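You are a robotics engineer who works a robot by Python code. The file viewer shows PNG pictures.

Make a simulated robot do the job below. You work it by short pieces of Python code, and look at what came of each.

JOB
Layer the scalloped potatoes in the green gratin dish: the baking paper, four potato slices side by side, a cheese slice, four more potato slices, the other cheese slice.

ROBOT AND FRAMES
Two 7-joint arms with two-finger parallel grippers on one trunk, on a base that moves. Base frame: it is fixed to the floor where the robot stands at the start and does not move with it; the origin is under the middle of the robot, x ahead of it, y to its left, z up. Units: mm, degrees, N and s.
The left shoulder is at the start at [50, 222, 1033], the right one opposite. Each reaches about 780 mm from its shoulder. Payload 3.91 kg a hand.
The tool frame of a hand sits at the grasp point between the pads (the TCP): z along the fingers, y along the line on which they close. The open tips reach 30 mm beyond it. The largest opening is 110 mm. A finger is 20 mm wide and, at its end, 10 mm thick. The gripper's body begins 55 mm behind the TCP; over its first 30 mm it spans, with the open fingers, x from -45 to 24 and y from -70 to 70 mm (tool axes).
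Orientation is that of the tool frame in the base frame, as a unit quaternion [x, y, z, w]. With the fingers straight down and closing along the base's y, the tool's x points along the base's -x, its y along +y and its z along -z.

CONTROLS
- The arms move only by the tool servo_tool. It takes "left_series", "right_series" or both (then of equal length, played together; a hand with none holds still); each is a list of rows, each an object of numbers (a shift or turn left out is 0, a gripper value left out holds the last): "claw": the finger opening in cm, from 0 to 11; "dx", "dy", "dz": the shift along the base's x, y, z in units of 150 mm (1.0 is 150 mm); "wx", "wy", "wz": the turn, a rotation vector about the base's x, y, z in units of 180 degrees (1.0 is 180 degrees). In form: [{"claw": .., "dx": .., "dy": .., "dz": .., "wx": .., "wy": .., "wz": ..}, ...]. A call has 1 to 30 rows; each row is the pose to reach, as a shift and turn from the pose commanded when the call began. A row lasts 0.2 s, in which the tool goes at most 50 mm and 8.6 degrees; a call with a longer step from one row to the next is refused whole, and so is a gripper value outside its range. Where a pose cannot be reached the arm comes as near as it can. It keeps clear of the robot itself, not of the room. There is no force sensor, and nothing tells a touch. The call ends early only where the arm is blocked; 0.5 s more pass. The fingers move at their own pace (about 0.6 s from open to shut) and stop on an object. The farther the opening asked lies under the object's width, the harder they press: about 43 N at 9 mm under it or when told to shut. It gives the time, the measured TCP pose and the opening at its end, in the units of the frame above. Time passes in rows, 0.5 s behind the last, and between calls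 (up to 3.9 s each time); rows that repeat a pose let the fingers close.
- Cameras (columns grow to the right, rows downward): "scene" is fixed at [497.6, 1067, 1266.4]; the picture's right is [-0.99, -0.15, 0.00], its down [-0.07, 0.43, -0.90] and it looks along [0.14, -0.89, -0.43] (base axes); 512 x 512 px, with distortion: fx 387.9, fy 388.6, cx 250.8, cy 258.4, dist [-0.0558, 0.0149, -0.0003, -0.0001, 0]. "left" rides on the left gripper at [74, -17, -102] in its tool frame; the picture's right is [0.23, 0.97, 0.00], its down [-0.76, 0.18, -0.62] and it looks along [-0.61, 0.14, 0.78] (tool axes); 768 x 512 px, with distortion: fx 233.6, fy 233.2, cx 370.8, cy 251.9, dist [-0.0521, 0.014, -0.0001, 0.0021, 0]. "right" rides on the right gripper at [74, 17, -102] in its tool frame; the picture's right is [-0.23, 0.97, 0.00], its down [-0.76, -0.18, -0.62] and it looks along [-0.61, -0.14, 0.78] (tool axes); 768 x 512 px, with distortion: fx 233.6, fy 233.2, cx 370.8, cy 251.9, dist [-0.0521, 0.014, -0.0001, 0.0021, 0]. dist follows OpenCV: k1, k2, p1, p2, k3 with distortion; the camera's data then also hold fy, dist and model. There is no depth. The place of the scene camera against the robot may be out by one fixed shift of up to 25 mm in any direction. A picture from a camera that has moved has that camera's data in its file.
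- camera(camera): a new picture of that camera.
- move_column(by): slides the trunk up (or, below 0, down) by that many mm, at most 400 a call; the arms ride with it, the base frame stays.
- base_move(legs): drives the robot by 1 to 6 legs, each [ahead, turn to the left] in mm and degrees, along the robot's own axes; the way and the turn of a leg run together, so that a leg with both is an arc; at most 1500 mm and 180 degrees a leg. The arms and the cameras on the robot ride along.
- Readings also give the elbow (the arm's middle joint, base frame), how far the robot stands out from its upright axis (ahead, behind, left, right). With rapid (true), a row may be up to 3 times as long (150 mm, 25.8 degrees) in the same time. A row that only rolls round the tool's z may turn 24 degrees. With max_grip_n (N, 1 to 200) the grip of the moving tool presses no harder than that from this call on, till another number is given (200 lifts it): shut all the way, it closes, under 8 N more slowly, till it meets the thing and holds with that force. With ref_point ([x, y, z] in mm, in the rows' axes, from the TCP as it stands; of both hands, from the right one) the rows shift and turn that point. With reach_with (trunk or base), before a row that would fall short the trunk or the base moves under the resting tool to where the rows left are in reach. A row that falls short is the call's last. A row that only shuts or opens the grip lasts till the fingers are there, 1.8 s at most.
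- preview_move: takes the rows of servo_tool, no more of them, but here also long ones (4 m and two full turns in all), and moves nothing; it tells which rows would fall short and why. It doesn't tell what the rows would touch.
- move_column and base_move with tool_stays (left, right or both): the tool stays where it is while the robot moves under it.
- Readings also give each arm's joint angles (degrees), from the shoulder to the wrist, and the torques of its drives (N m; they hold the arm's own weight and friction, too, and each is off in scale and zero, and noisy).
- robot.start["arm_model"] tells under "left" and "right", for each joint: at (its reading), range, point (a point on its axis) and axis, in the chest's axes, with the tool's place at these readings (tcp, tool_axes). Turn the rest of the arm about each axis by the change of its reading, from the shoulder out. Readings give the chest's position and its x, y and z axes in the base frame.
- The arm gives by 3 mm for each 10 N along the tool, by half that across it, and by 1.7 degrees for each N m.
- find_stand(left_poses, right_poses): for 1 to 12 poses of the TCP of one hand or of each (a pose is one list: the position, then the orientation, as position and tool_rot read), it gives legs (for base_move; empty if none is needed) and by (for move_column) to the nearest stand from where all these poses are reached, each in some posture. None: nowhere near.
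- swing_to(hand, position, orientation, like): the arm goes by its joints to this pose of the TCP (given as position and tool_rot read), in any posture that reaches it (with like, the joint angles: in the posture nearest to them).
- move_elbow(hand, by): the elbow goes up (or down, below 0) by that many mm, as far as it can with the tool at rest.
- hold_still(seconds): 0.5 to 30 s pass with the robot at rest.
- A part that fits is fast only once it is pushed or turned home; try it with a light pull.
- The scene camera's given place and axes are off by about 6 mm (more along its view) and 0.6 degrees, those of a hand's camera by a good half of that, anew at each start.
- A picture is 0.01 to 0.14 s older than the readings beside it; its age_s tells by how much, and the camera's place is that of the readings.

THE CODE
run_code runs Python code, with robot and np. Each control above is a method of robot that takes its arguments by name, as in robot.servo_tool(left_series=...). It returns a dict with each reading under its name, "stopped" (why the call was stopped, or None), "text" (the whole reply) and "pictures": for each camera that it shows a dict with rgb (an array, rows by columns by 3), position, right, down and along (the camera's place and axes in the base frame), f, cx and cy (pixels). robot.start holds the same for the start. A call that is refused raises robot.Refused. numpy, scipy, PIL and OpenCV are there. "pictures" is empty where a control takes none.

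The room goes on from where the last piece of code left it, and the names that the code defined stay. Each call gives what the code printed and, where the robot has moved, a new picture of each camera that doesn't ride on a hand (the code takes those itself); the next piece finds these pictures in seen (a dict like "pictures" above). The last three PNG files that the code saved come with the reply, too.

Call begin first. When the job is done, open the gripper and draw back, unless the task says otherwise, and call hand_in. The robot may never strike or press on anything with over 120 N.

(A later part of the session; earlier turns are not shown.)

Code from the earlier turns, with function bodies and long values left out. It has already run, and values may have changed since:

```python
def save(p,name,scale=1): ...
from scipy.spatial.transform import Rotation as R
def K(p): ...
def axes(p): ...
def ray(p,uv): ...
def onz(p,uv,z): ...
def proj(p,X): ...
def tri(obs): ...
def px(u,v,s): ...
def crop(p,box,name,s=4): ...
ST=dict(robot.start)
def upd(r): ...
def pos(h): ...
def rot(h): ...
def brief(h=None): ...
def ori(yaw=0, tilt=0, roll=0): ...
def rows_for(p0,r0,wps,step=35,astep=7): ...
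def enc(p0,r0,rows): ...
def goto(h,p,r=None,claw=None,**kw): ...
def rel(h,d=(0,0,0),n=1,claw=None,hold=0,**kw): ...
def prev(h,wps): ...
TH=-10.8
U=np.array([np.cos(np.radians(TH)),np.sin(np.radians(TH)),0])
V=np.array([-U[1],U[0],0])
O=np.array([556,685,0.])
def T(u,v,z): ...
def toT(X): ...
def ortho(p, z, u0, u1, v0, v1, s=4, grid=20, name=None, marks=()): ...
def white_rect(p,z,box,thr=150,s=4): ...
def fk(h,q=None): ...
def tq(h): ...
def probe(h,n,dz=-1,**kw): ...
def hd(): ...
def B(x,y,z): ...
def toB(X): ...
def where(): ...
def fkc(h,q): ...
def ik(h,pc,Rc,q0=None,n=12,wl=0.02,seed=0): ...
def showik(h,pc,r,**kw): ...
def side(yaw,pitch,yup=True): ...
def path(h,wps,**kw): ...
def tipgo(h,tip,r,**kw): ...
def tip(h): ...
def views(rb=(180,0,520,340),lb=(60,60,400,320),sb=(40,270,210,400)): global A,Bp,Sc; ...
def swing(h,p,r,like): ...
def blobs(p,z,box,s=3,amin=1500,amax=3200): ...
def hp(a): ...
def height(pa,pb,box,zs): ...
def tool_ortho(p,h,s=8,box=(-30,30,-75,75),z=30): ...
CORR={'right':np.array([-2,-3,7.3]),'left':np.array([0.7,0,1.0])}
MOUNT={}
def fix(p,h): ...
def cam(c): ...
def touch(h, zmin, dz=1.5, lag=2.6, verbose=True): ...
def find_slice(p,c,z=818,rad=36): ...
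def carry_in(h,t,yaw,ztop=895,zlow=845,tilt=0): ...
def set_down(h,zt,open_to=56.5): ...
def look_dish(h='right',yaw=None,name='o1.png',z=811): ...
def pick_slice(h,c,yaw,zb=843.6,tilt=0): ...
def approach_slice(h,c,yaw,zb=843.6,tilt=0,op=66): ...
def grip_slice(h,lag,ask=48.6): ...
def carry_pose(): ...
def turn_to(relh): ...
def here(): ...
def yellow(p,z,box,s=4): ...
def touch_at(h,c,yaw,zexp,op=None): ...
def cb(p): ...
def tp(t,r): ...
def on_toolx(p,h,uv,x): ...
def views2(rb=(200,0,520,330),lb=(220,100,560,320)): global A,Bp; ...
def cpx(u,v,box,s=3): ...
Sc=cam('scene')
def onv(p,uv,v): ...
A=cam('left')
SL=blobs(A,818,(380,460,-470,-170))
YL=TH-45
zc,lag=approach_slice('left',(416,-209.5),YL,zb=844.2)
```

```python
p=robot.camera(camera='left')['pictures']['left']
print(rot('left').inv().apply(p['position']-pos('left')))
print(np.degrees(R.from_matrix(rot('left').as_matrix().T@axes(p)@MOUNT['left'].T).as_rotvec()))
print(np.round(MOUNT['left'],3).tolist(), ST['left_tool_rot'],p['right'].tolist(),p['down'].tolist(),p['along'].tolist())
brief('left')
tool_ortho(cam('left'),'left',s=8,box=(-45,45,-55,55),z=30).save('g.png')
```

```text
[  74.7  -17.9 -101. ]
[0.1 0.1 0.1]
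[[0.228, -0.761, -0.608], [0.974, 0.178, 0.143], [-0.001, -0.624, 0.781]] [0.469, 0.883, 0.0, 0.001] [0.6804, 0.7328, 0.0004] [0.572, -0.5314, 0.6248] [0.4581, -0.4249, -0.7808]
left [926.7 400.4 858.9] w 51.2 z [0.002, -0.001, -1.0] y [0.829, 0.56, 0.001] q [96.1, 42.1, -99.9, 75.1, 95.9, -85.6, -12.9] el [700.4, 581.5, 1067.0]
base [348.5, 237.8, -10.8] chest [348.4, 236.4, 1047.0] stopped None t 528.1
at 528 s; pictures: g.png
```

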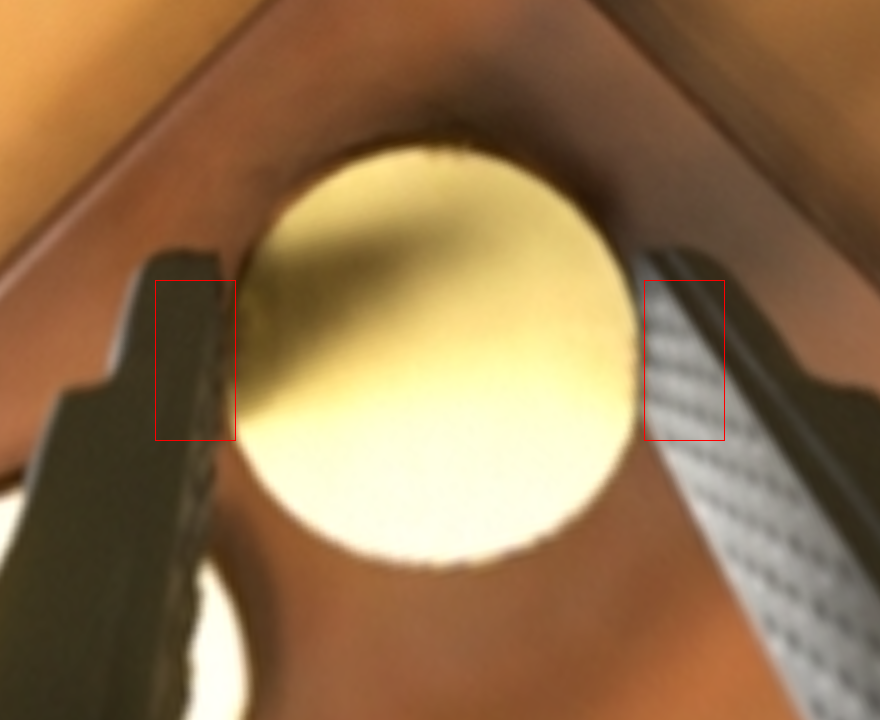

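```python
CORR['left']=np.array([-2.3,1.2,0.5])
carry_in('left',np.array([292.5,-134.7]),YL,zlow=854)
A=cam('left'); crop(A,(200,0,560,330),'l.png',3)
assert ST['left_width']>49.2
set_down('left',846,open_to=57)
def look_dish2(name='o1.png',z=819):
    goto('left',T(278,-109,935),ori(TH),claw=110,max_grip_n=20); rel('left',hold=1)
    A=cam('left'); ortho(A,z,180,350,-195,-25,s=5,name=name); return A
A=look_dish2()
```

```text
at [ 294.2 -134.9  854.3] 51.2
down [ 292.4 -137.2  846.2] 51.2
open [ 292.6 -137.2  846.5] 57.2
at 540 s; pictures: scene, l.png, o1.png
```

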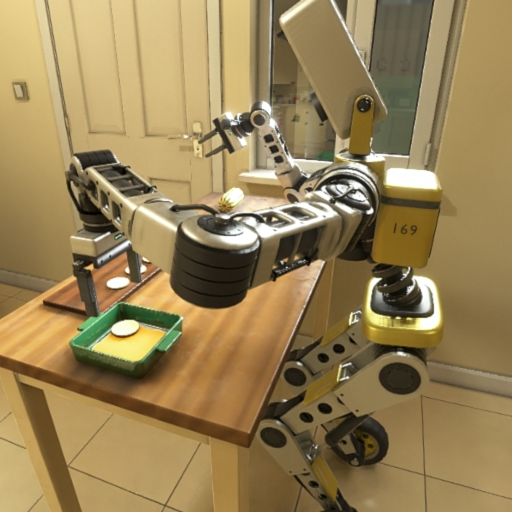

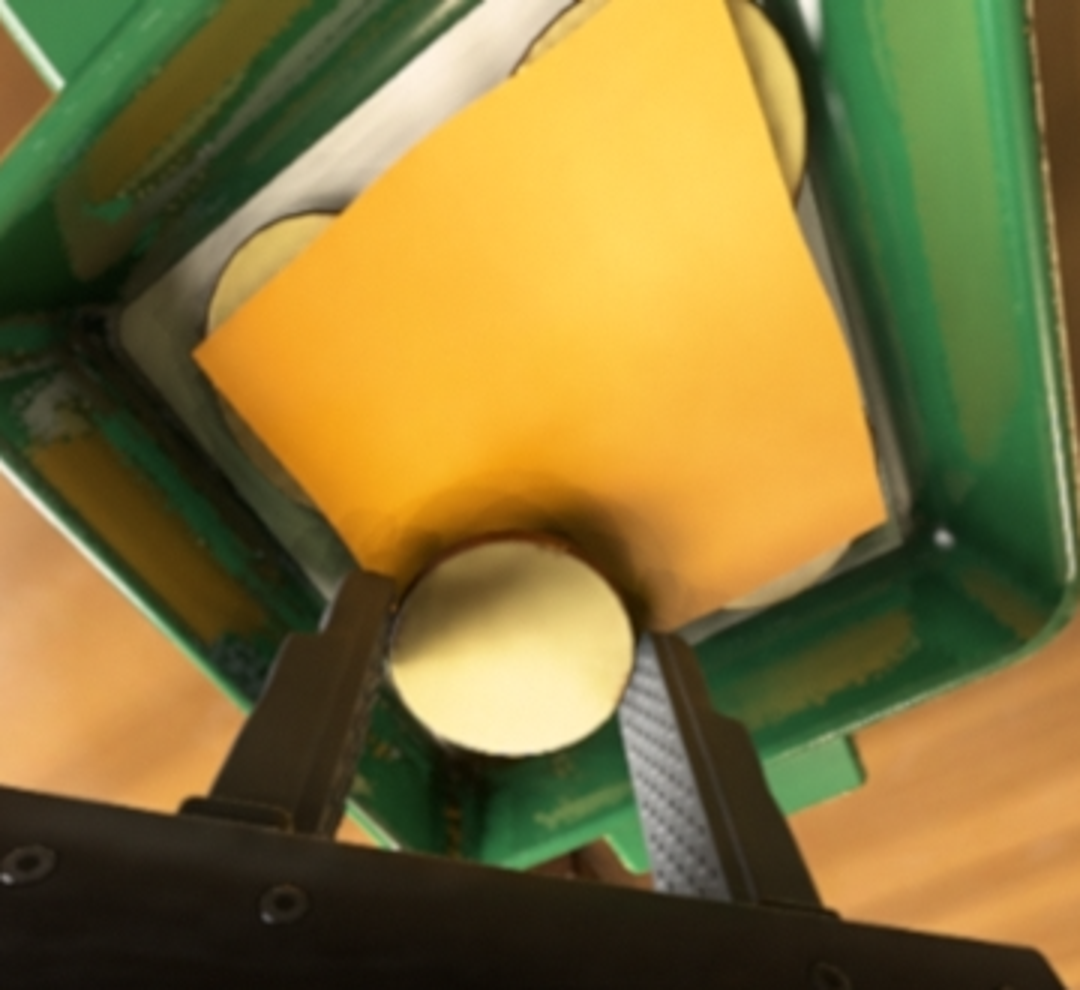

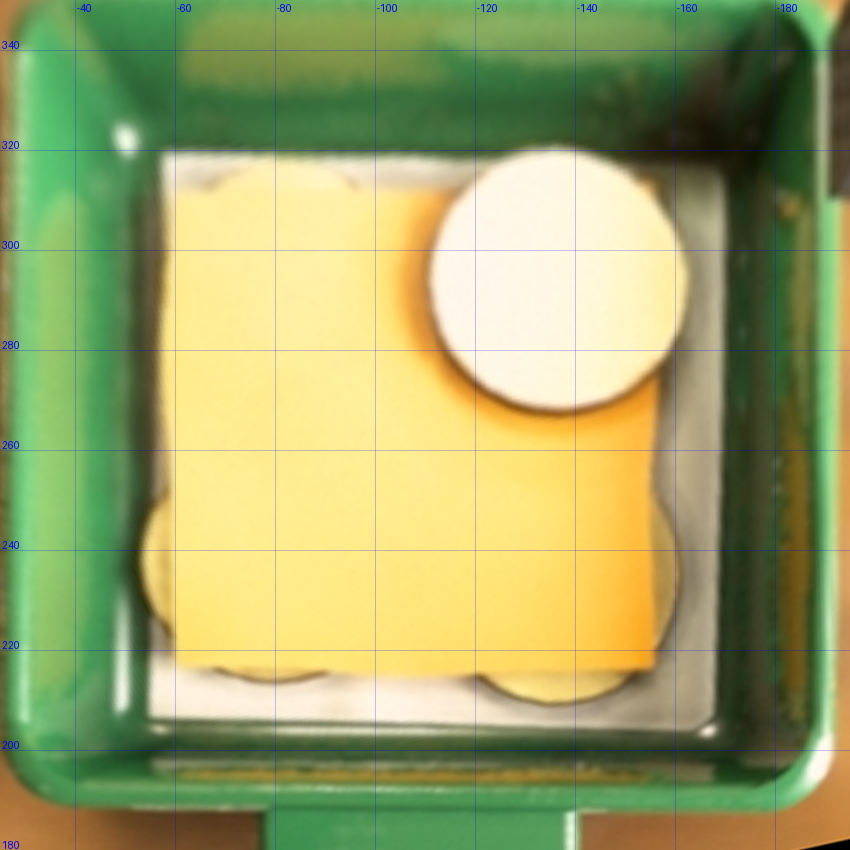

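```python
goto('left',T(340,-200,930),ori(YL),claw=66)
zc,lag=approach_slice('left',(418.5,-281.5),YL,zb=844.2)
grip_slice('left',lag)
```

```text
touch [np.float64(845.0), np.float64(844.8), np.float64(844.8)] cmd 841.7
seen [ 422.5 -281.3   48.5] tcp [ 419.1 -279.9  844.8] in tool [-3.4  1.5 26.8]
widths [51.0] 845.0 51.0 [ 418.9 -279.9  856.3]
at 550 s; pictures: scene, p.png, g.png
```

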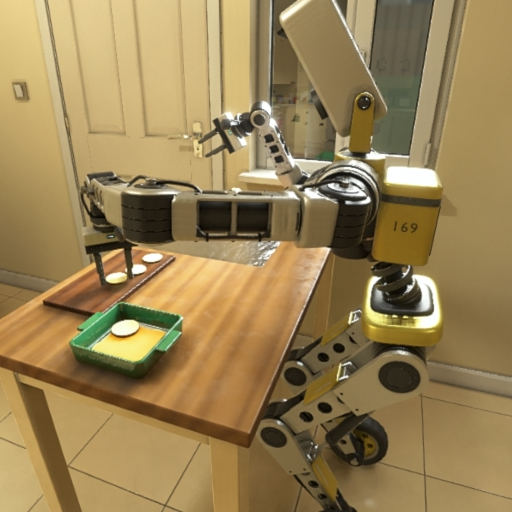

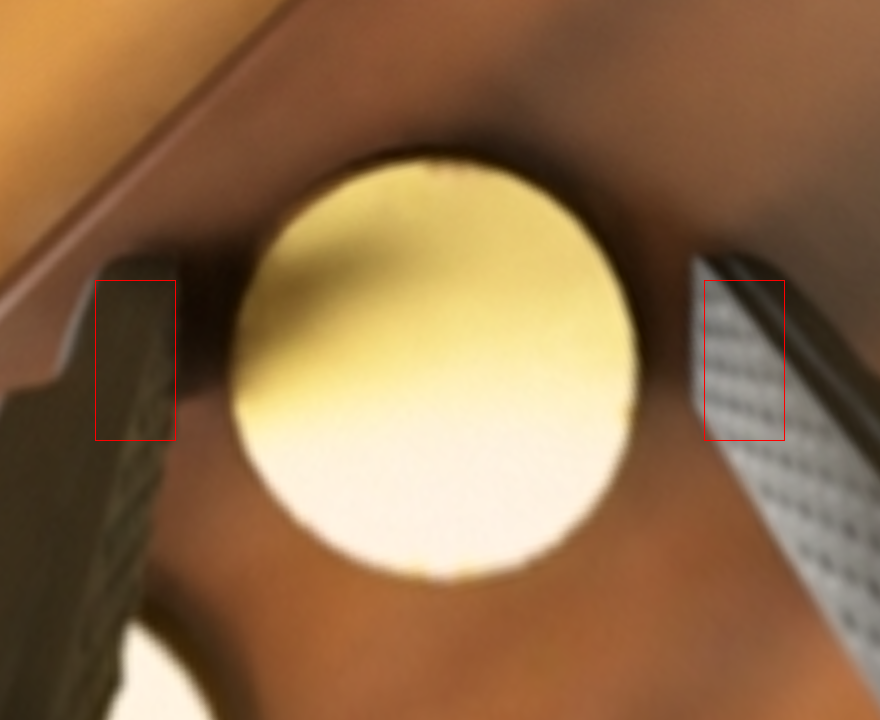

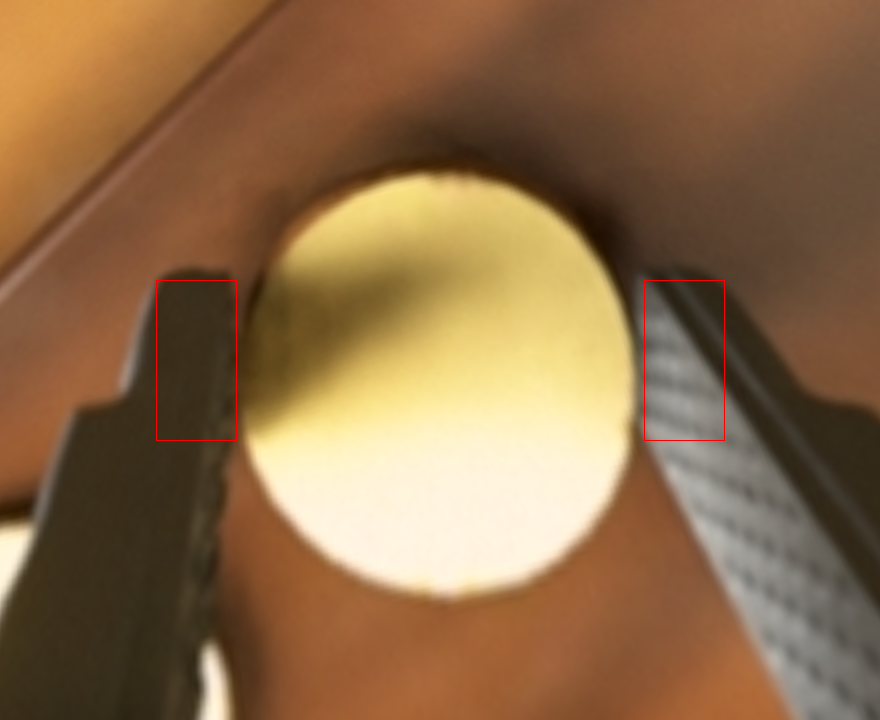

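```python
carry_in('left',np.array([236,-79.3]),YL,zlow=854)
assert ST['left_width']>49.2
set_down('left',846,open_to=57)
A=look_dish2()
goto('left',T(360,-260,930),ori(YL),claw=66)
zc,lag=approach_slice('left',(420.3,-356.5),YL,zb=844.2)
grip_slice('left',lag)
```

```text
at [236.4 -79.8 855.3] 51.0
down [237.  -81.2 846.6] 51.0
open [237.6 -80.6 847. ] 56.9
touch [np.float64(844.2), np.float64(844.2), np.float64(844.1)] cmd 842.0
seen [ 422.1 -355.2   49. ] tcp [ 420.3 -356.6  844.1] in tool [-0.3  2.2 26.1]
widths [50.9] 844.7 50.8 [ 418.4 -356.8  856.3]
at 575 s; pictures: scene, o1.png, p.png, g.png
```

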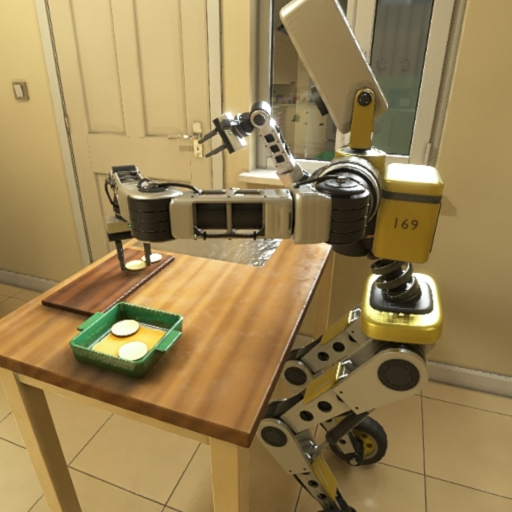

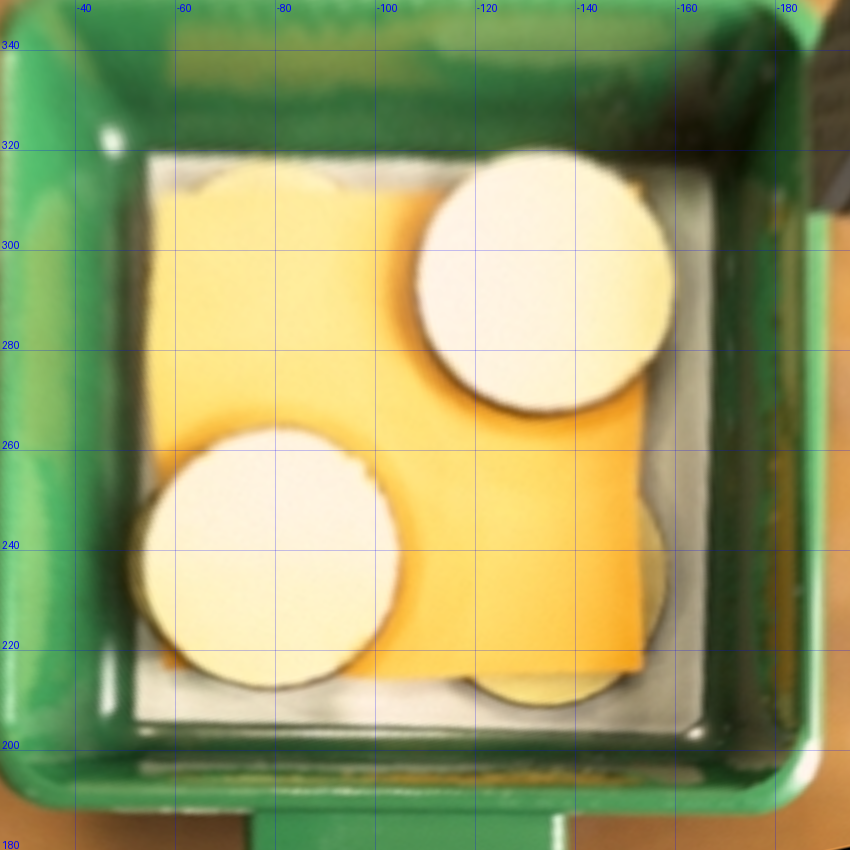

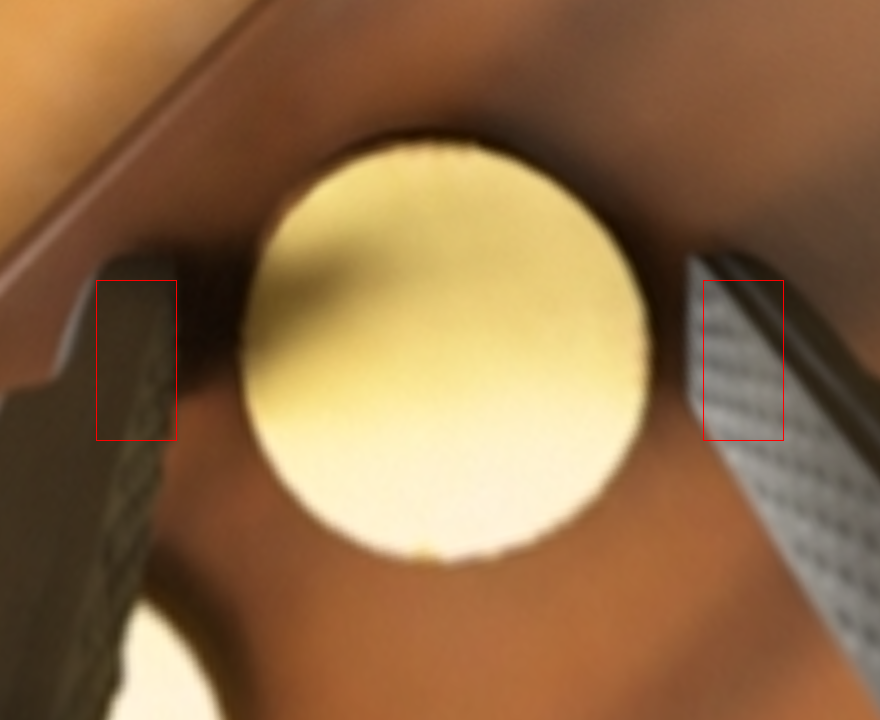

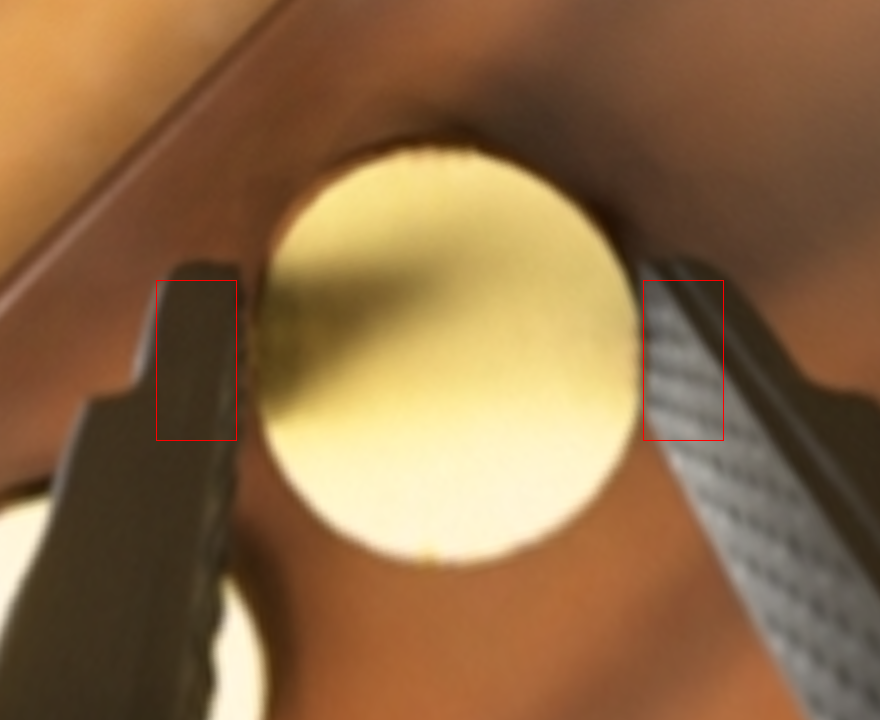

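```python
carry_in('left',np.array([294.5,-79.5]),YL,zlow=854)
A=cam('left'); tool_ortho(A,'left',s=6,box=(-75,75,-85,65),z=pos('left')[2]-819.5).save('g.png')
```

```text
at [294.1 -78.5 853.6] 50.8
at 581 s; pictures: scene, g.png
```

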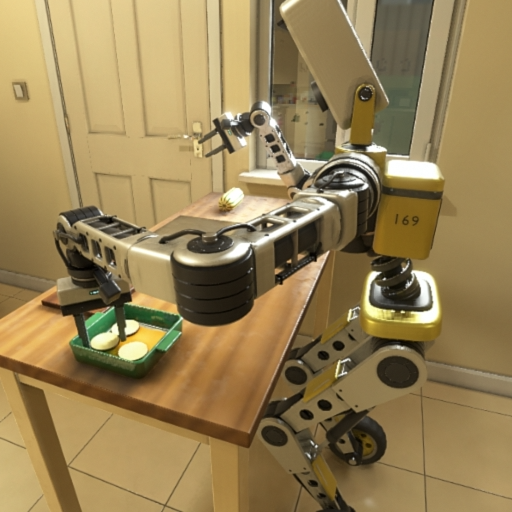

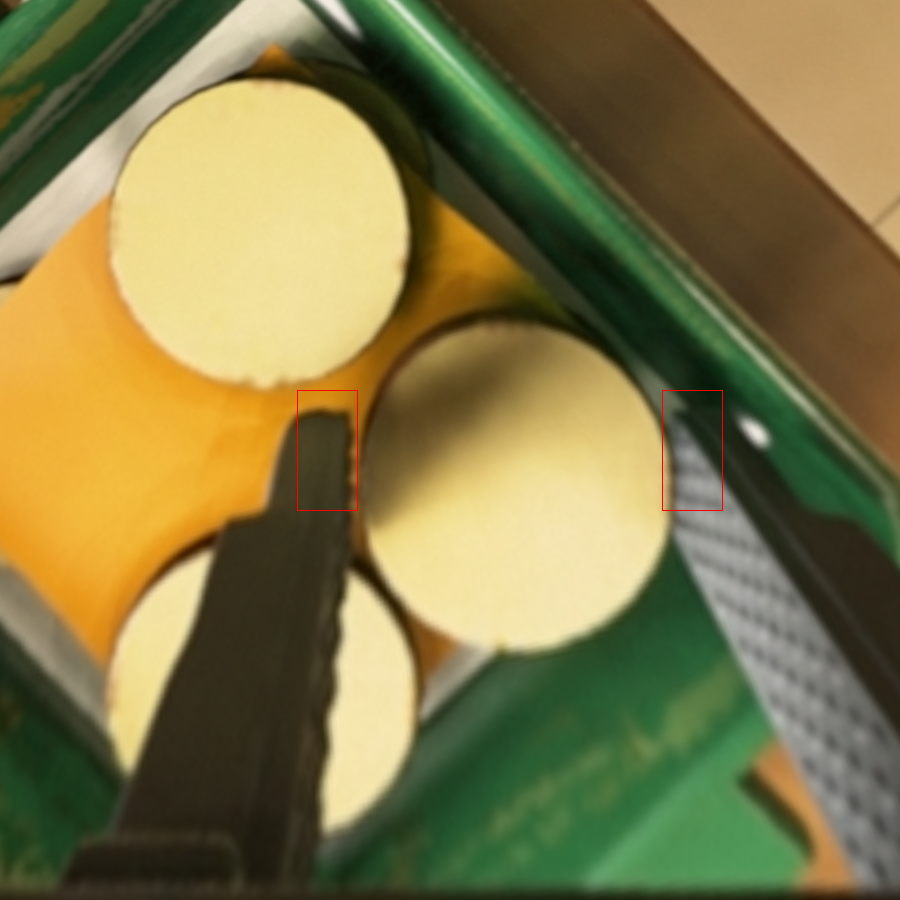

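```python
rel('left',-1.2*rot('left').as_matrix()[:,0])
set_down('left',846,open_to=57)
A=look_dish2()
goto('left',T(380,-330,930),ori(YL),claw=66)
zc,lag=approach_slice('left',(419,-430.3),YL,zb=844.2)
grip_slice('left',lag)
```

```text
down [295.5 -79.4 846.2] 50.8
open [295.6 -79.4 846.2] 56.6
touch [np.float64(844.6), np.float64(844.6), np.float64(844.5)] cmd 840.6
seen [ 421.6 -427.3   49.6] tcp [ 419.3 -429.3  844.5] in tool [-0.2  3.1 26.5]
widths [49.8] 844.6 49.7 [ 418.8 -430.1  859. ]
at 598 s; pictures: scene, o1.png, p.png, g.png
```

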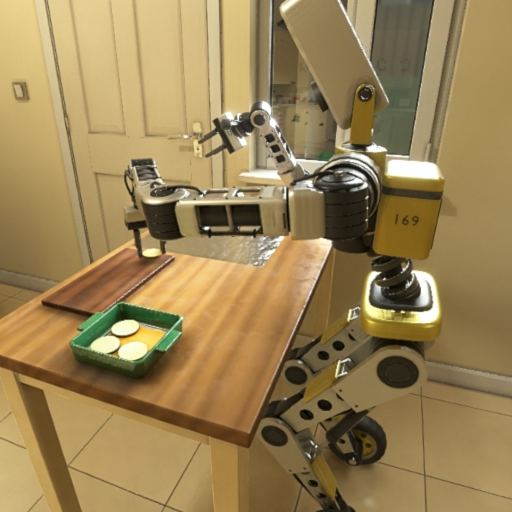

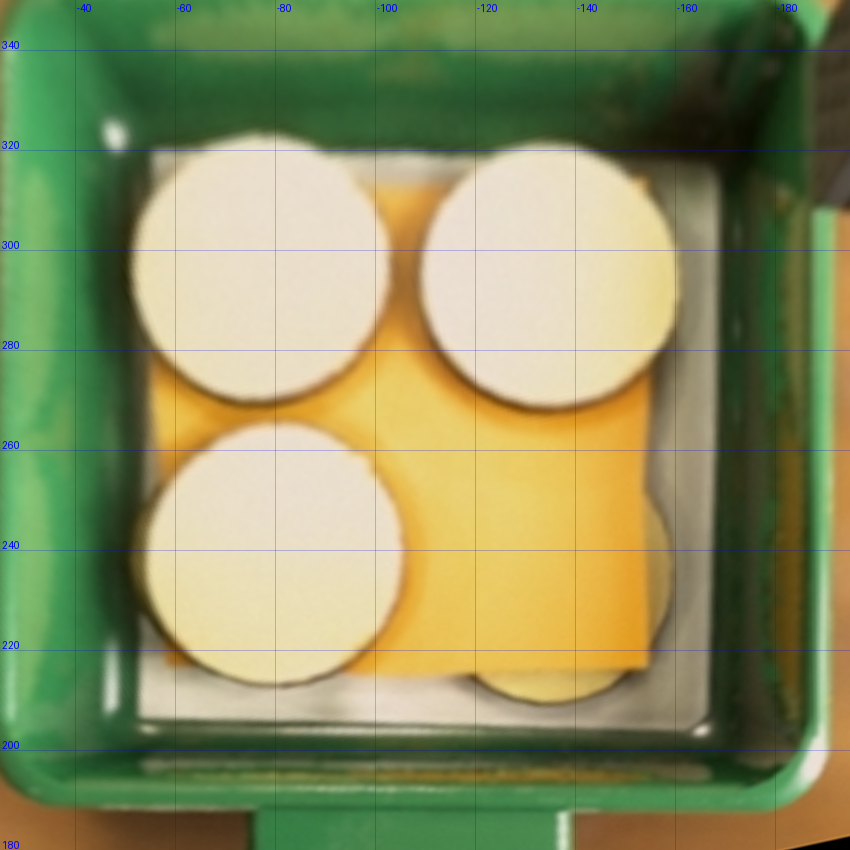

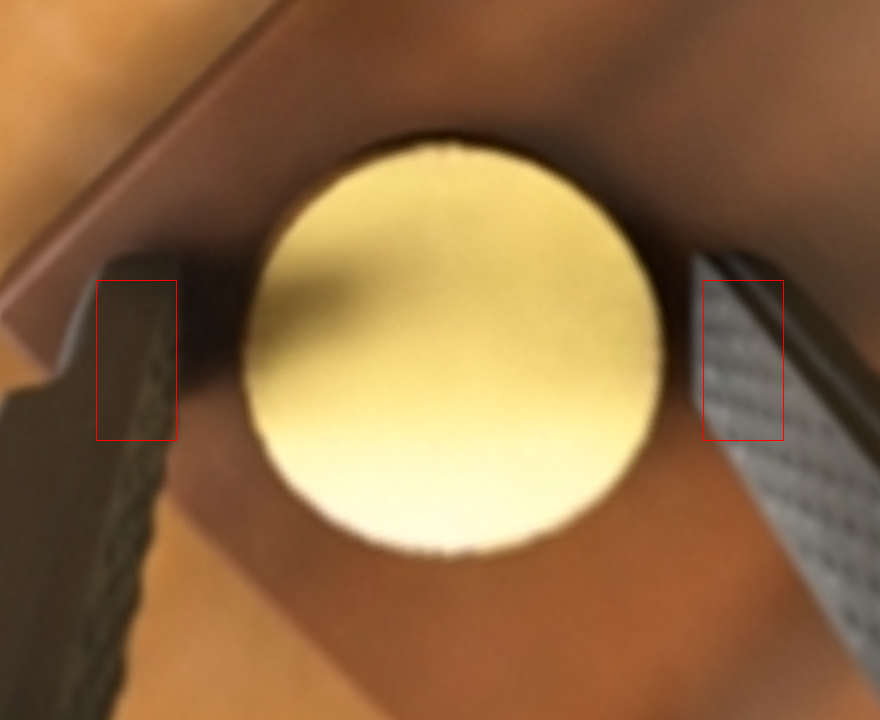

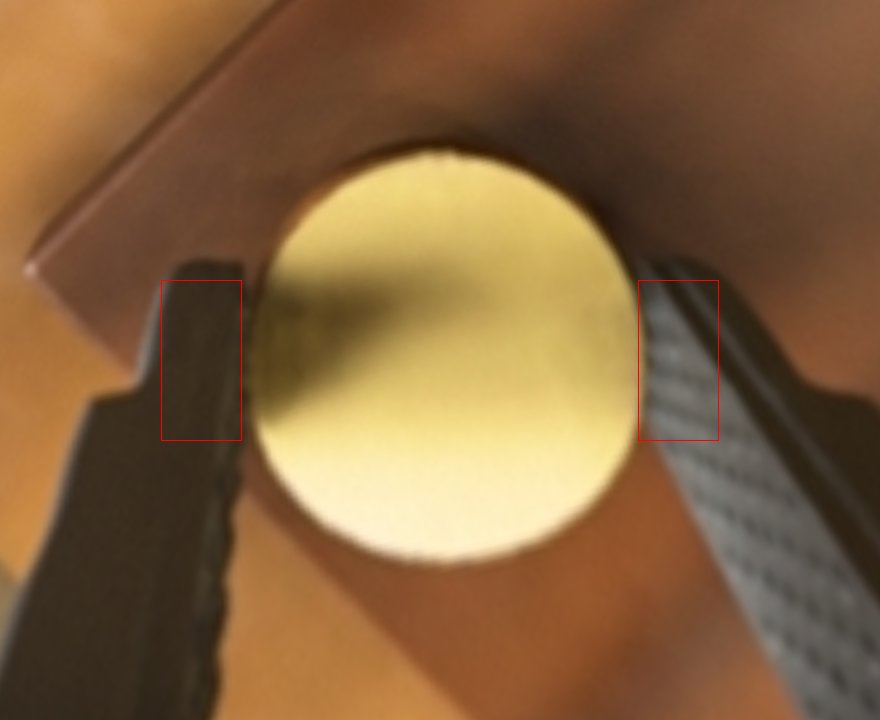

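```python
carry_in('left',np.array([237.5,-136.5]),YL,zlow=854)
A=cam('left'); tool_ortho(A,'left',s=6,box=(-75,75,-65,85),z=pos('left')[2]-819.5).save('g.png')
```

```text
at [ 237.  -134.9  854.4] 49.7
at 605 s; pictures: scene, g.png
```

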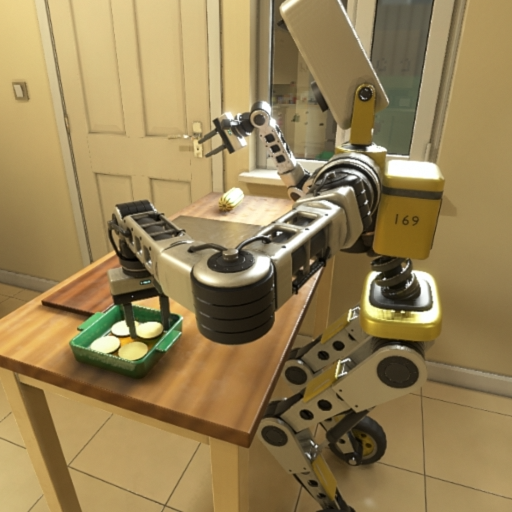

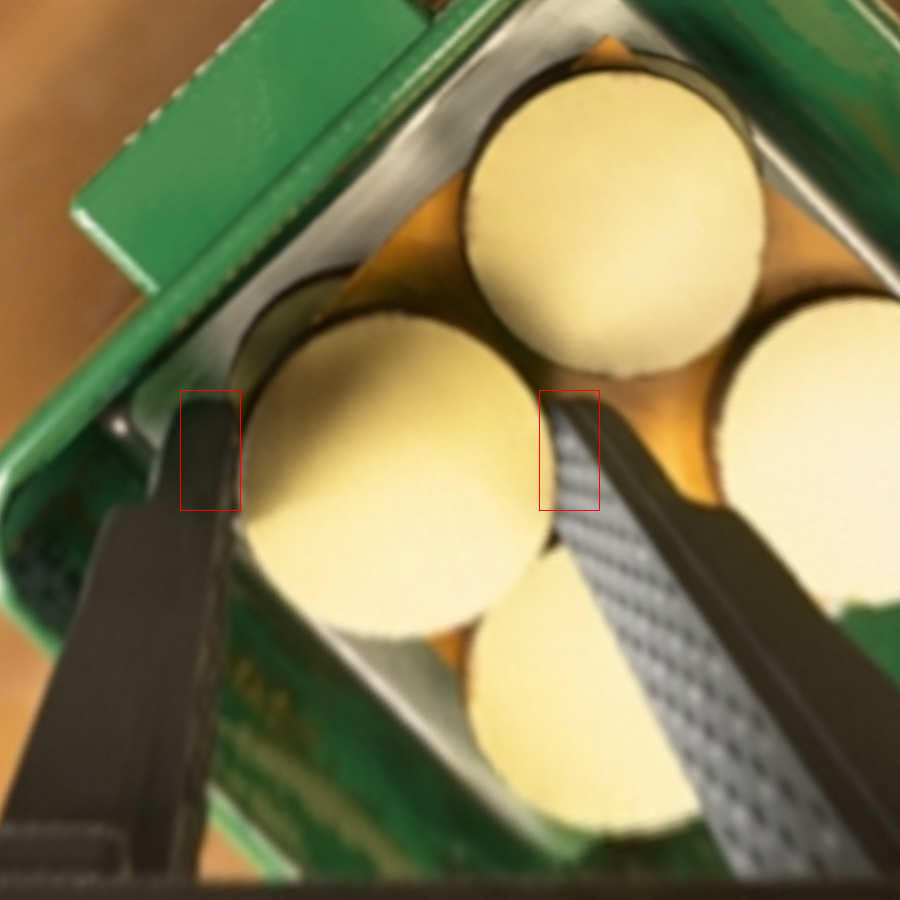

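```python
rel('left',-1.5*rot('left').as_matrix()[:,1])
set_down('left',846,open_to=57)
A=look_dish2(); crop(A,(260,0,560,260),'l.png',4)
```

```text
down [ 236.4 -135.8  844.9] 49.7
open [ 236.4 -136.1  844.9] 56.9
at 612 s; pictures: scene, o1.png, l.png
```

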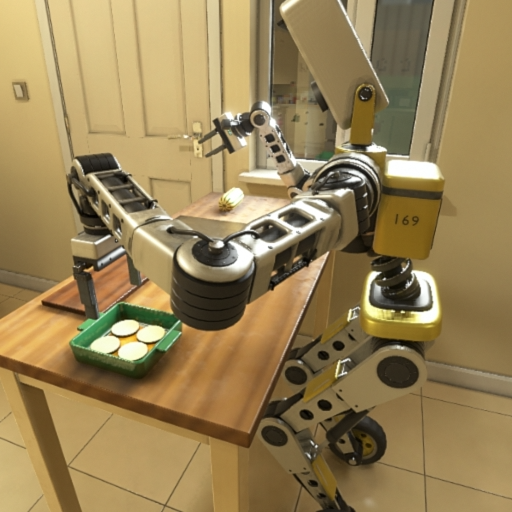

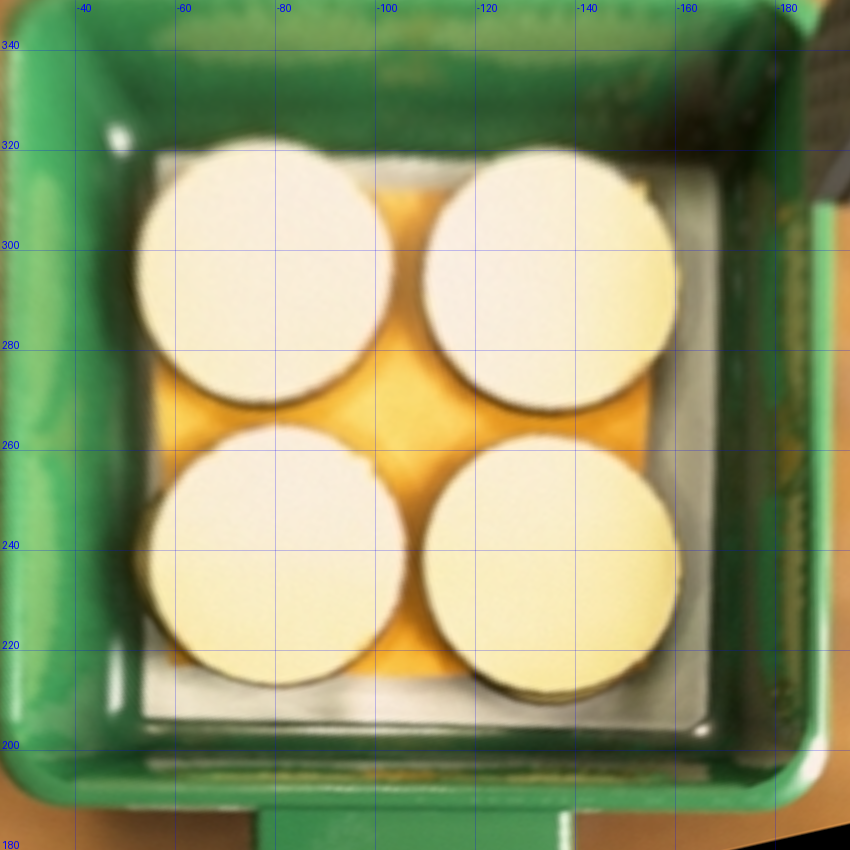

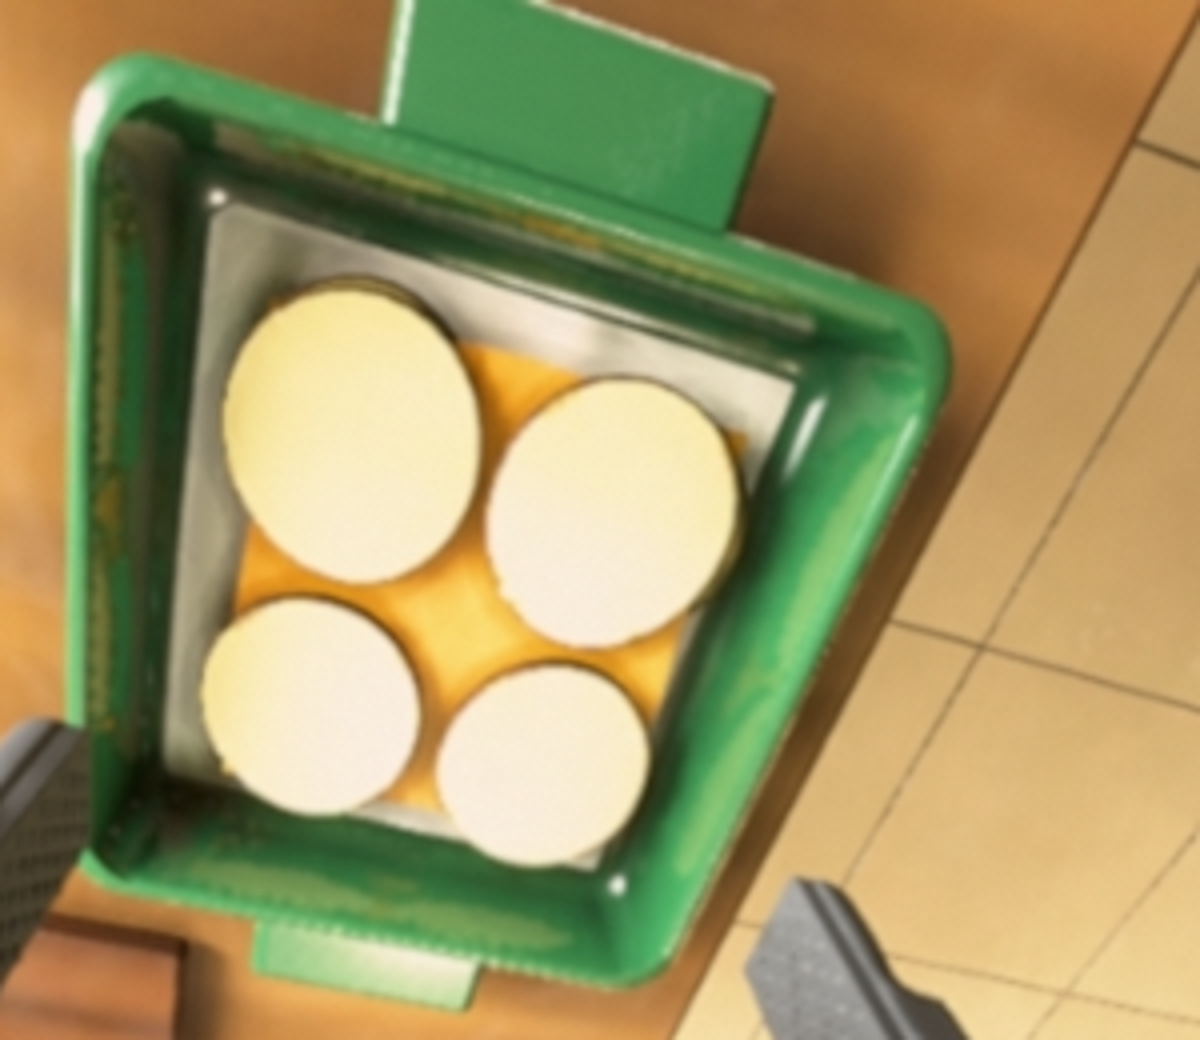

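```python
goto('left',T(278,-160,1020),ori(TH))
goto('left',B(430,135,1080),ori(hd(),10))
upd(robot.base_move(legs=[[float(-362-here()[0]),0]])); where()
swing('right',B(450,-180,1020),ori(hd()),[108,40,-88,92,105,-103,55]); where()
upd(robot.base_move(legs=[[0,turn_to(90)]])); where()
upd(robot.base_move(legs=[[0,turn_to(90)],[float(-617-here()[1]),0],[0,-90]])); where()
goto('right',T(60,-980,940),ori(TH),claw=110); print(toT(ST['right_elbow']),ST['stands out'])
A=cam('right'); ortho(A,810,-40,140,-1140,-840,s=3,name='o1.png')
```

```text
robot T [-354.6 -480.3] rel heading 0.3 out [558.0, 293.0, 446.0, 476.0] stopped None chest 1062.7
right [ 526.3   20.2 1020.2] w 35.9 z [0.002, -0.0, -1.0] y [0.187, 0.982, 0.0] q [105.0, 39.8, -83.5, 93.4, 102.8, -105.0, 56.3] el [319.6, -162.1, 1128.9]
base [112.8, 279.3, -10.4] chest [113.3, 278.9, 1065.2] stopped None t 619.3
robot T [-359.3 -481.6] rel heading 0.4 out [501.0, 293.0, 446.0, 462.0] stopped None chest 1065.2
robot T [-356.9 -480.4] rel heading 89.1 out [501.0, 293.0, 446.0, 463.0] stopped None chest 1065.4
robot T [-360.  -615.4] rel heading -0.1 out [501.0, 293.0, 447.0, 463.0] stopped None chest 1066.2
[ -189.  -1114.2  1076.1] [468.0, 293.0, 447.0, 557.0]
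at 631 s; pictures: scene, o1.png
```

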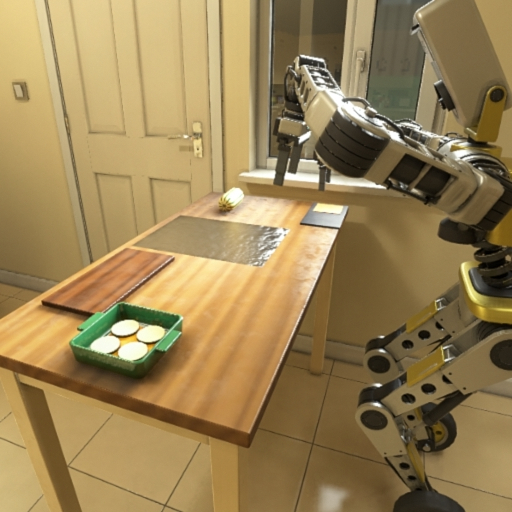

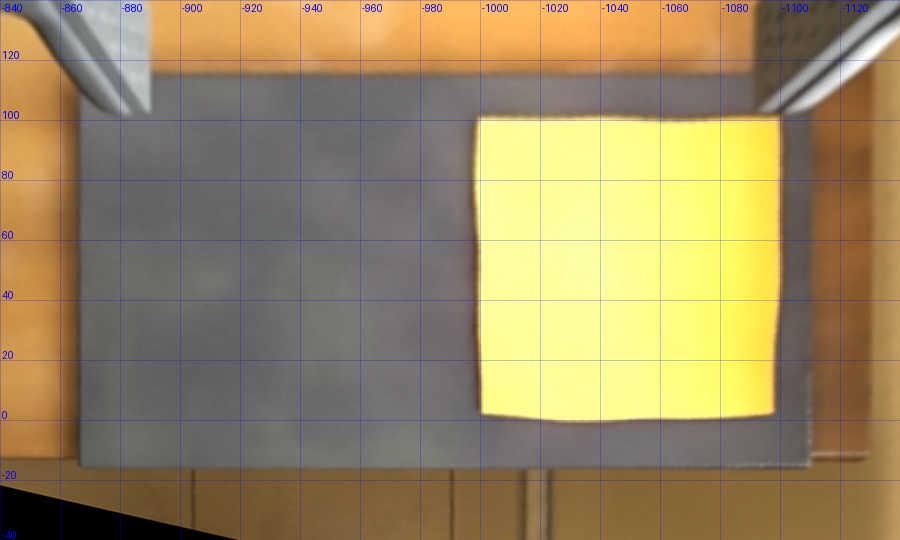

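```python
goto('right',T(50,-1040,900),ori(TH),claw=40,max_grip_n=20); rel('right',hold=2)
zc,lag=touch_at('right',(50,-1040),TH,841,40); print(zc,lag,toT(ST['right_elbow']),ST['stands out'])
if zc>841.0: rel('right',(0,0,-1.3),hold=1); print(toT(pos('right')))
rel('right',30*V,n=8,hold=1); print(toT(pos('right')))
A=cam('right'); ortho(A,810,-40,140,-1140,-840,s=3,name='o1.png')
```

```text
touch [np.float64(845.9), np.float64(844.4), np.float64(843.8), np.float64(841.9), np.float64(840.7), np.float64(840.7), np.float64(840.6), np.float64(840.5)] cmd 837.2
840.5 3.2999999999999545 [ -227.  -1123.4  1054.9] [465.0, 293.0, 447.0, 566.0]
[   48.7 -1011.    840.9]
at 641 s; pictures: scene, o1.png
```

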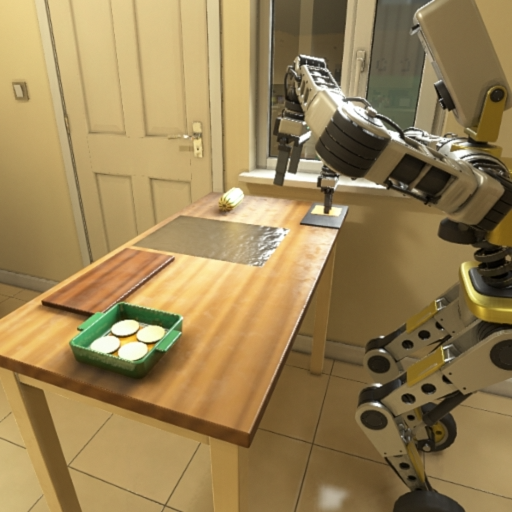

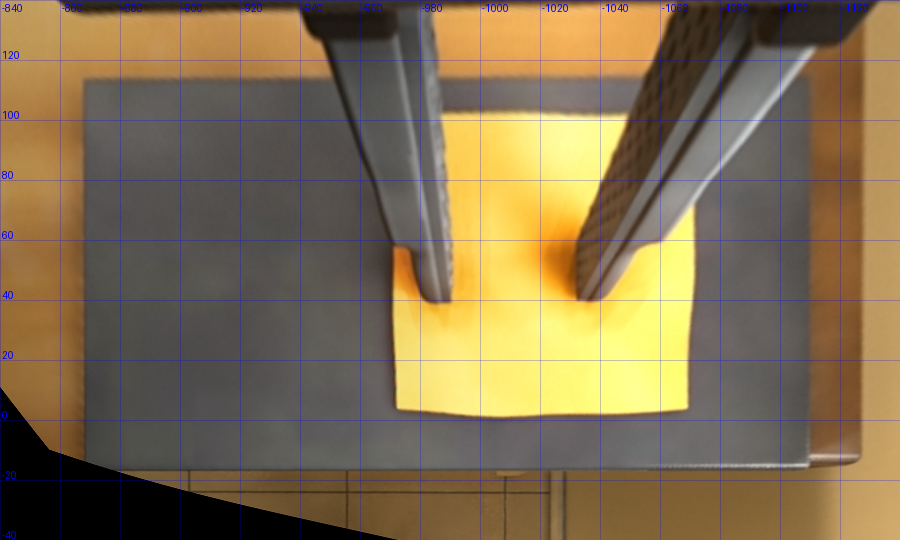

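```python
rel('right',88*V,n=18); print(toT(pos('right')))
rel('right',-43*U,n=12,hold=1); print(toT(pos('right')))
rel('right',(0,0,28),n=4)
goto('right',T(0,-900,910),ori(TH),claw=110); rel('right',hold=2)
A=cam('right'); ortho(A,811,-60,130,-1030,-830,s=4,grid=10,name='o1.png')
```

```text
[  47.9 -923.7  841.8]
[   7.3 -921.9  840.5]
at 650 s; pictures: scene, o1.png
```

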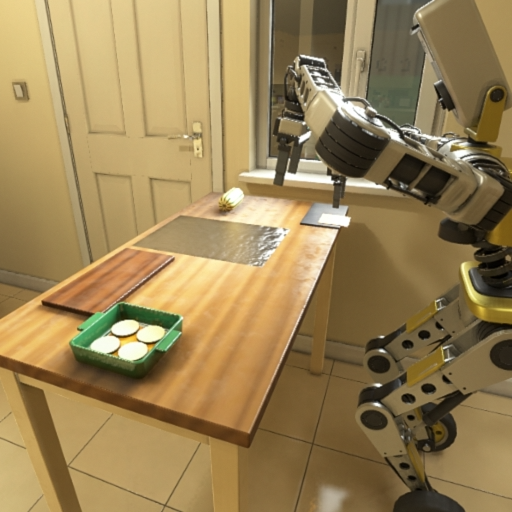

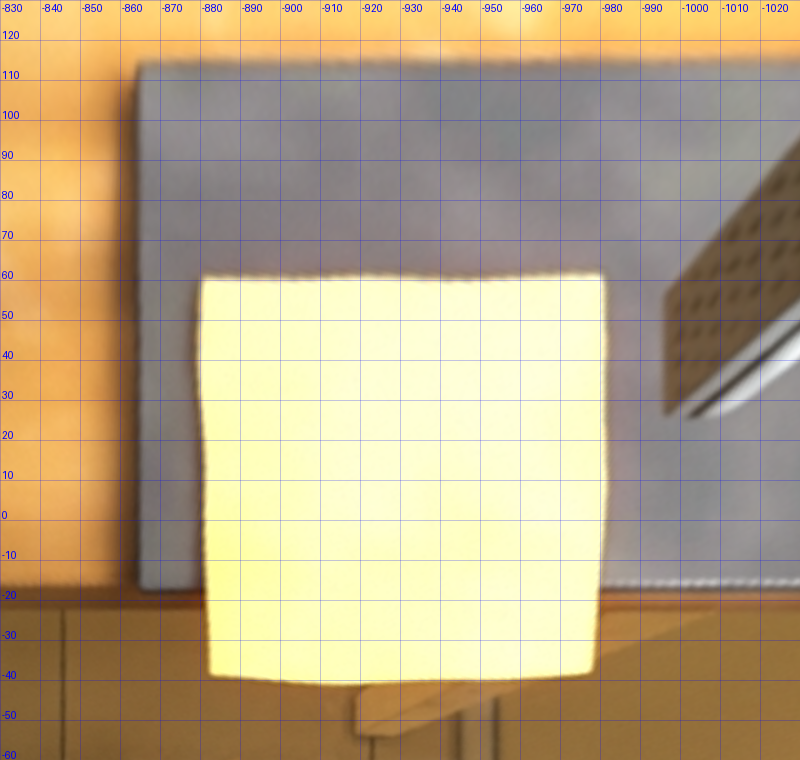

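```python
goto('right',T(40,-860,980),ori(TH),claw=36); rel('right',hold=2)
upd(robot.base_move(legs=[[float(-499-here()[0]),0]])); where()
swing('right',T(0,-880,920),side(TH,15),[25,25,-35,125,-10,-65,135])
assert abs(rot('right').as_matrix()[2,2]+0.26)<0.05
upd(robot.move_elbow(hand='right',by=float(820-ST['right_elbow'][2]))); print(toT(ST['right_elbow']))
wp=[(T(-40,-900,900),side(TH,5)),(T(-95,-930,870),side(TH,0)),(T(-95,-930,809),side(TH,0)),(T(-53,-930,809),side(TH,0)),(T(-53,-930,900),side(TH,0))]
r=prev('right',wp); assert 'every row' in r['text']
path('right',wp[:3],step=20); brief('right'); print(toT(ST['right_elbow']),tip('right'))
A=cam('right'); crop(A,(230,80,530,330),'r.png',4)
```

```text
robot T [-494.9 -619.3] rel heading -0.2 out [465.0, 293.0, 447.0, 526.0] stopped None chest 1065.4
right [ 390.5 -179.1  921.1] w 36.0 z [0.948, -0.182, -0.26] y [0.256, -0.047, 0.966] q [23.6, 62.2, -36.9, 130.8, -1.9, -57.7, 159.0] el [-14.5, -322.5, 934.1]
base [-48.9, 170.6, -10.6] chest [-47.0, 170.7, 1063.9] stopped None t 657.3
[ -398.3 -1008.8   825.8]
every row is in reach
right [ 288.4 -209.5  810.2] w 36.0 z [0.982, -0.188, 0.005] y [-0.005, -0.005, 1.0] q [-30.8, 17.2, 9.3, 122.6, -14.2, -3.2, 123.8] el [-183.4, -123.9, 810.3]
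base [-48.9, 170.6, -10.6] chest [-46.4, 171.9, 1065.9] stopped None t 661.4
[-574.7 -933.1  810.3] [ -65.2 -928.8  810.3]
at 661 s; pictures: scene, r.png
```

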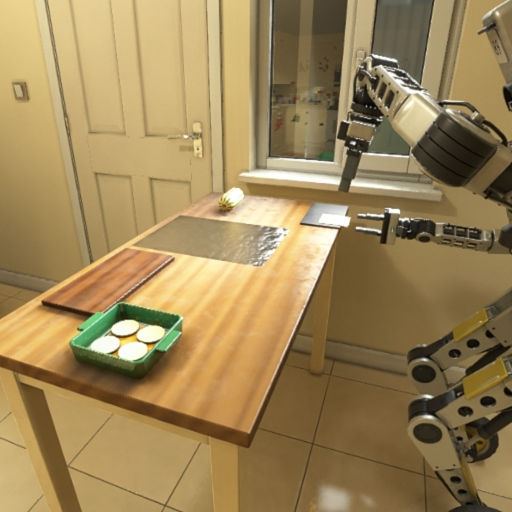

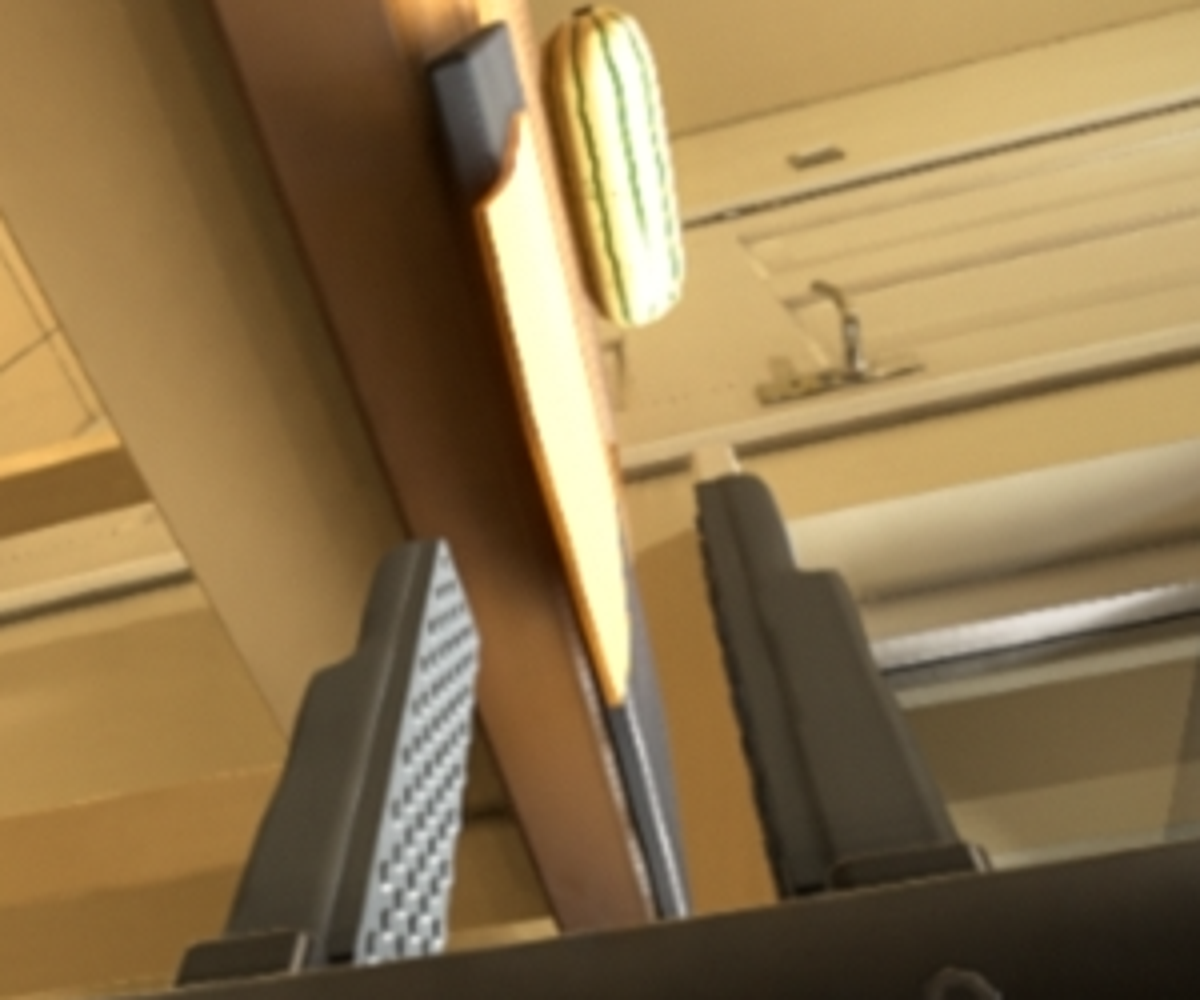

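```python
tipgo('right',T(-22.5,-930,809),side(TH,0),step=8); print(tip('right'))
rel('right',claw=9,hold=2,max_grip_n=20); print(ST['right_width'])
rel('right',claw=1.5,hold=3,max_grip_n=6); print(ST['right_width'])
rel('right',np.array([0,0,20])+3*U,n=5,hold=1); print(ST['right_width'],tip('right'))
A=cam('right'); crop(A,(230,40,530,330),'a.png',3)
assert ST['right_width']>1.75
path('right',[tp(T(0,-930,865),side(TH,15)),tp(T(25,-925,920),side(TH,30))],step=10,astep=3); brief('right'); print(tip('right'))
A=cam('right'); crop(A,(230,40,530,330),'r.png',3)
```

```text
[ -21.3 -930.   806.9]
11.3
2.3
2.2 [ -20.  -931.1  828.3]
right [ 381.4 -224.3  934.8] w 2.2 z [0.85, -0.163, -0.501] y [0.492, -0.094, 0.865] q [17.3, 52.9, -9.3, 127.4, 30.1, -70.4, 126.6] el [-11.0, -301.8, 897.4]
base [-48.9, 170.6, -10.6] chest [-46.4, 171.9, 1065.8] stopped None t 671.4
[  24.8 -925.9  919.8]
at 672 s; pictures: scene, a.png, r.png
```

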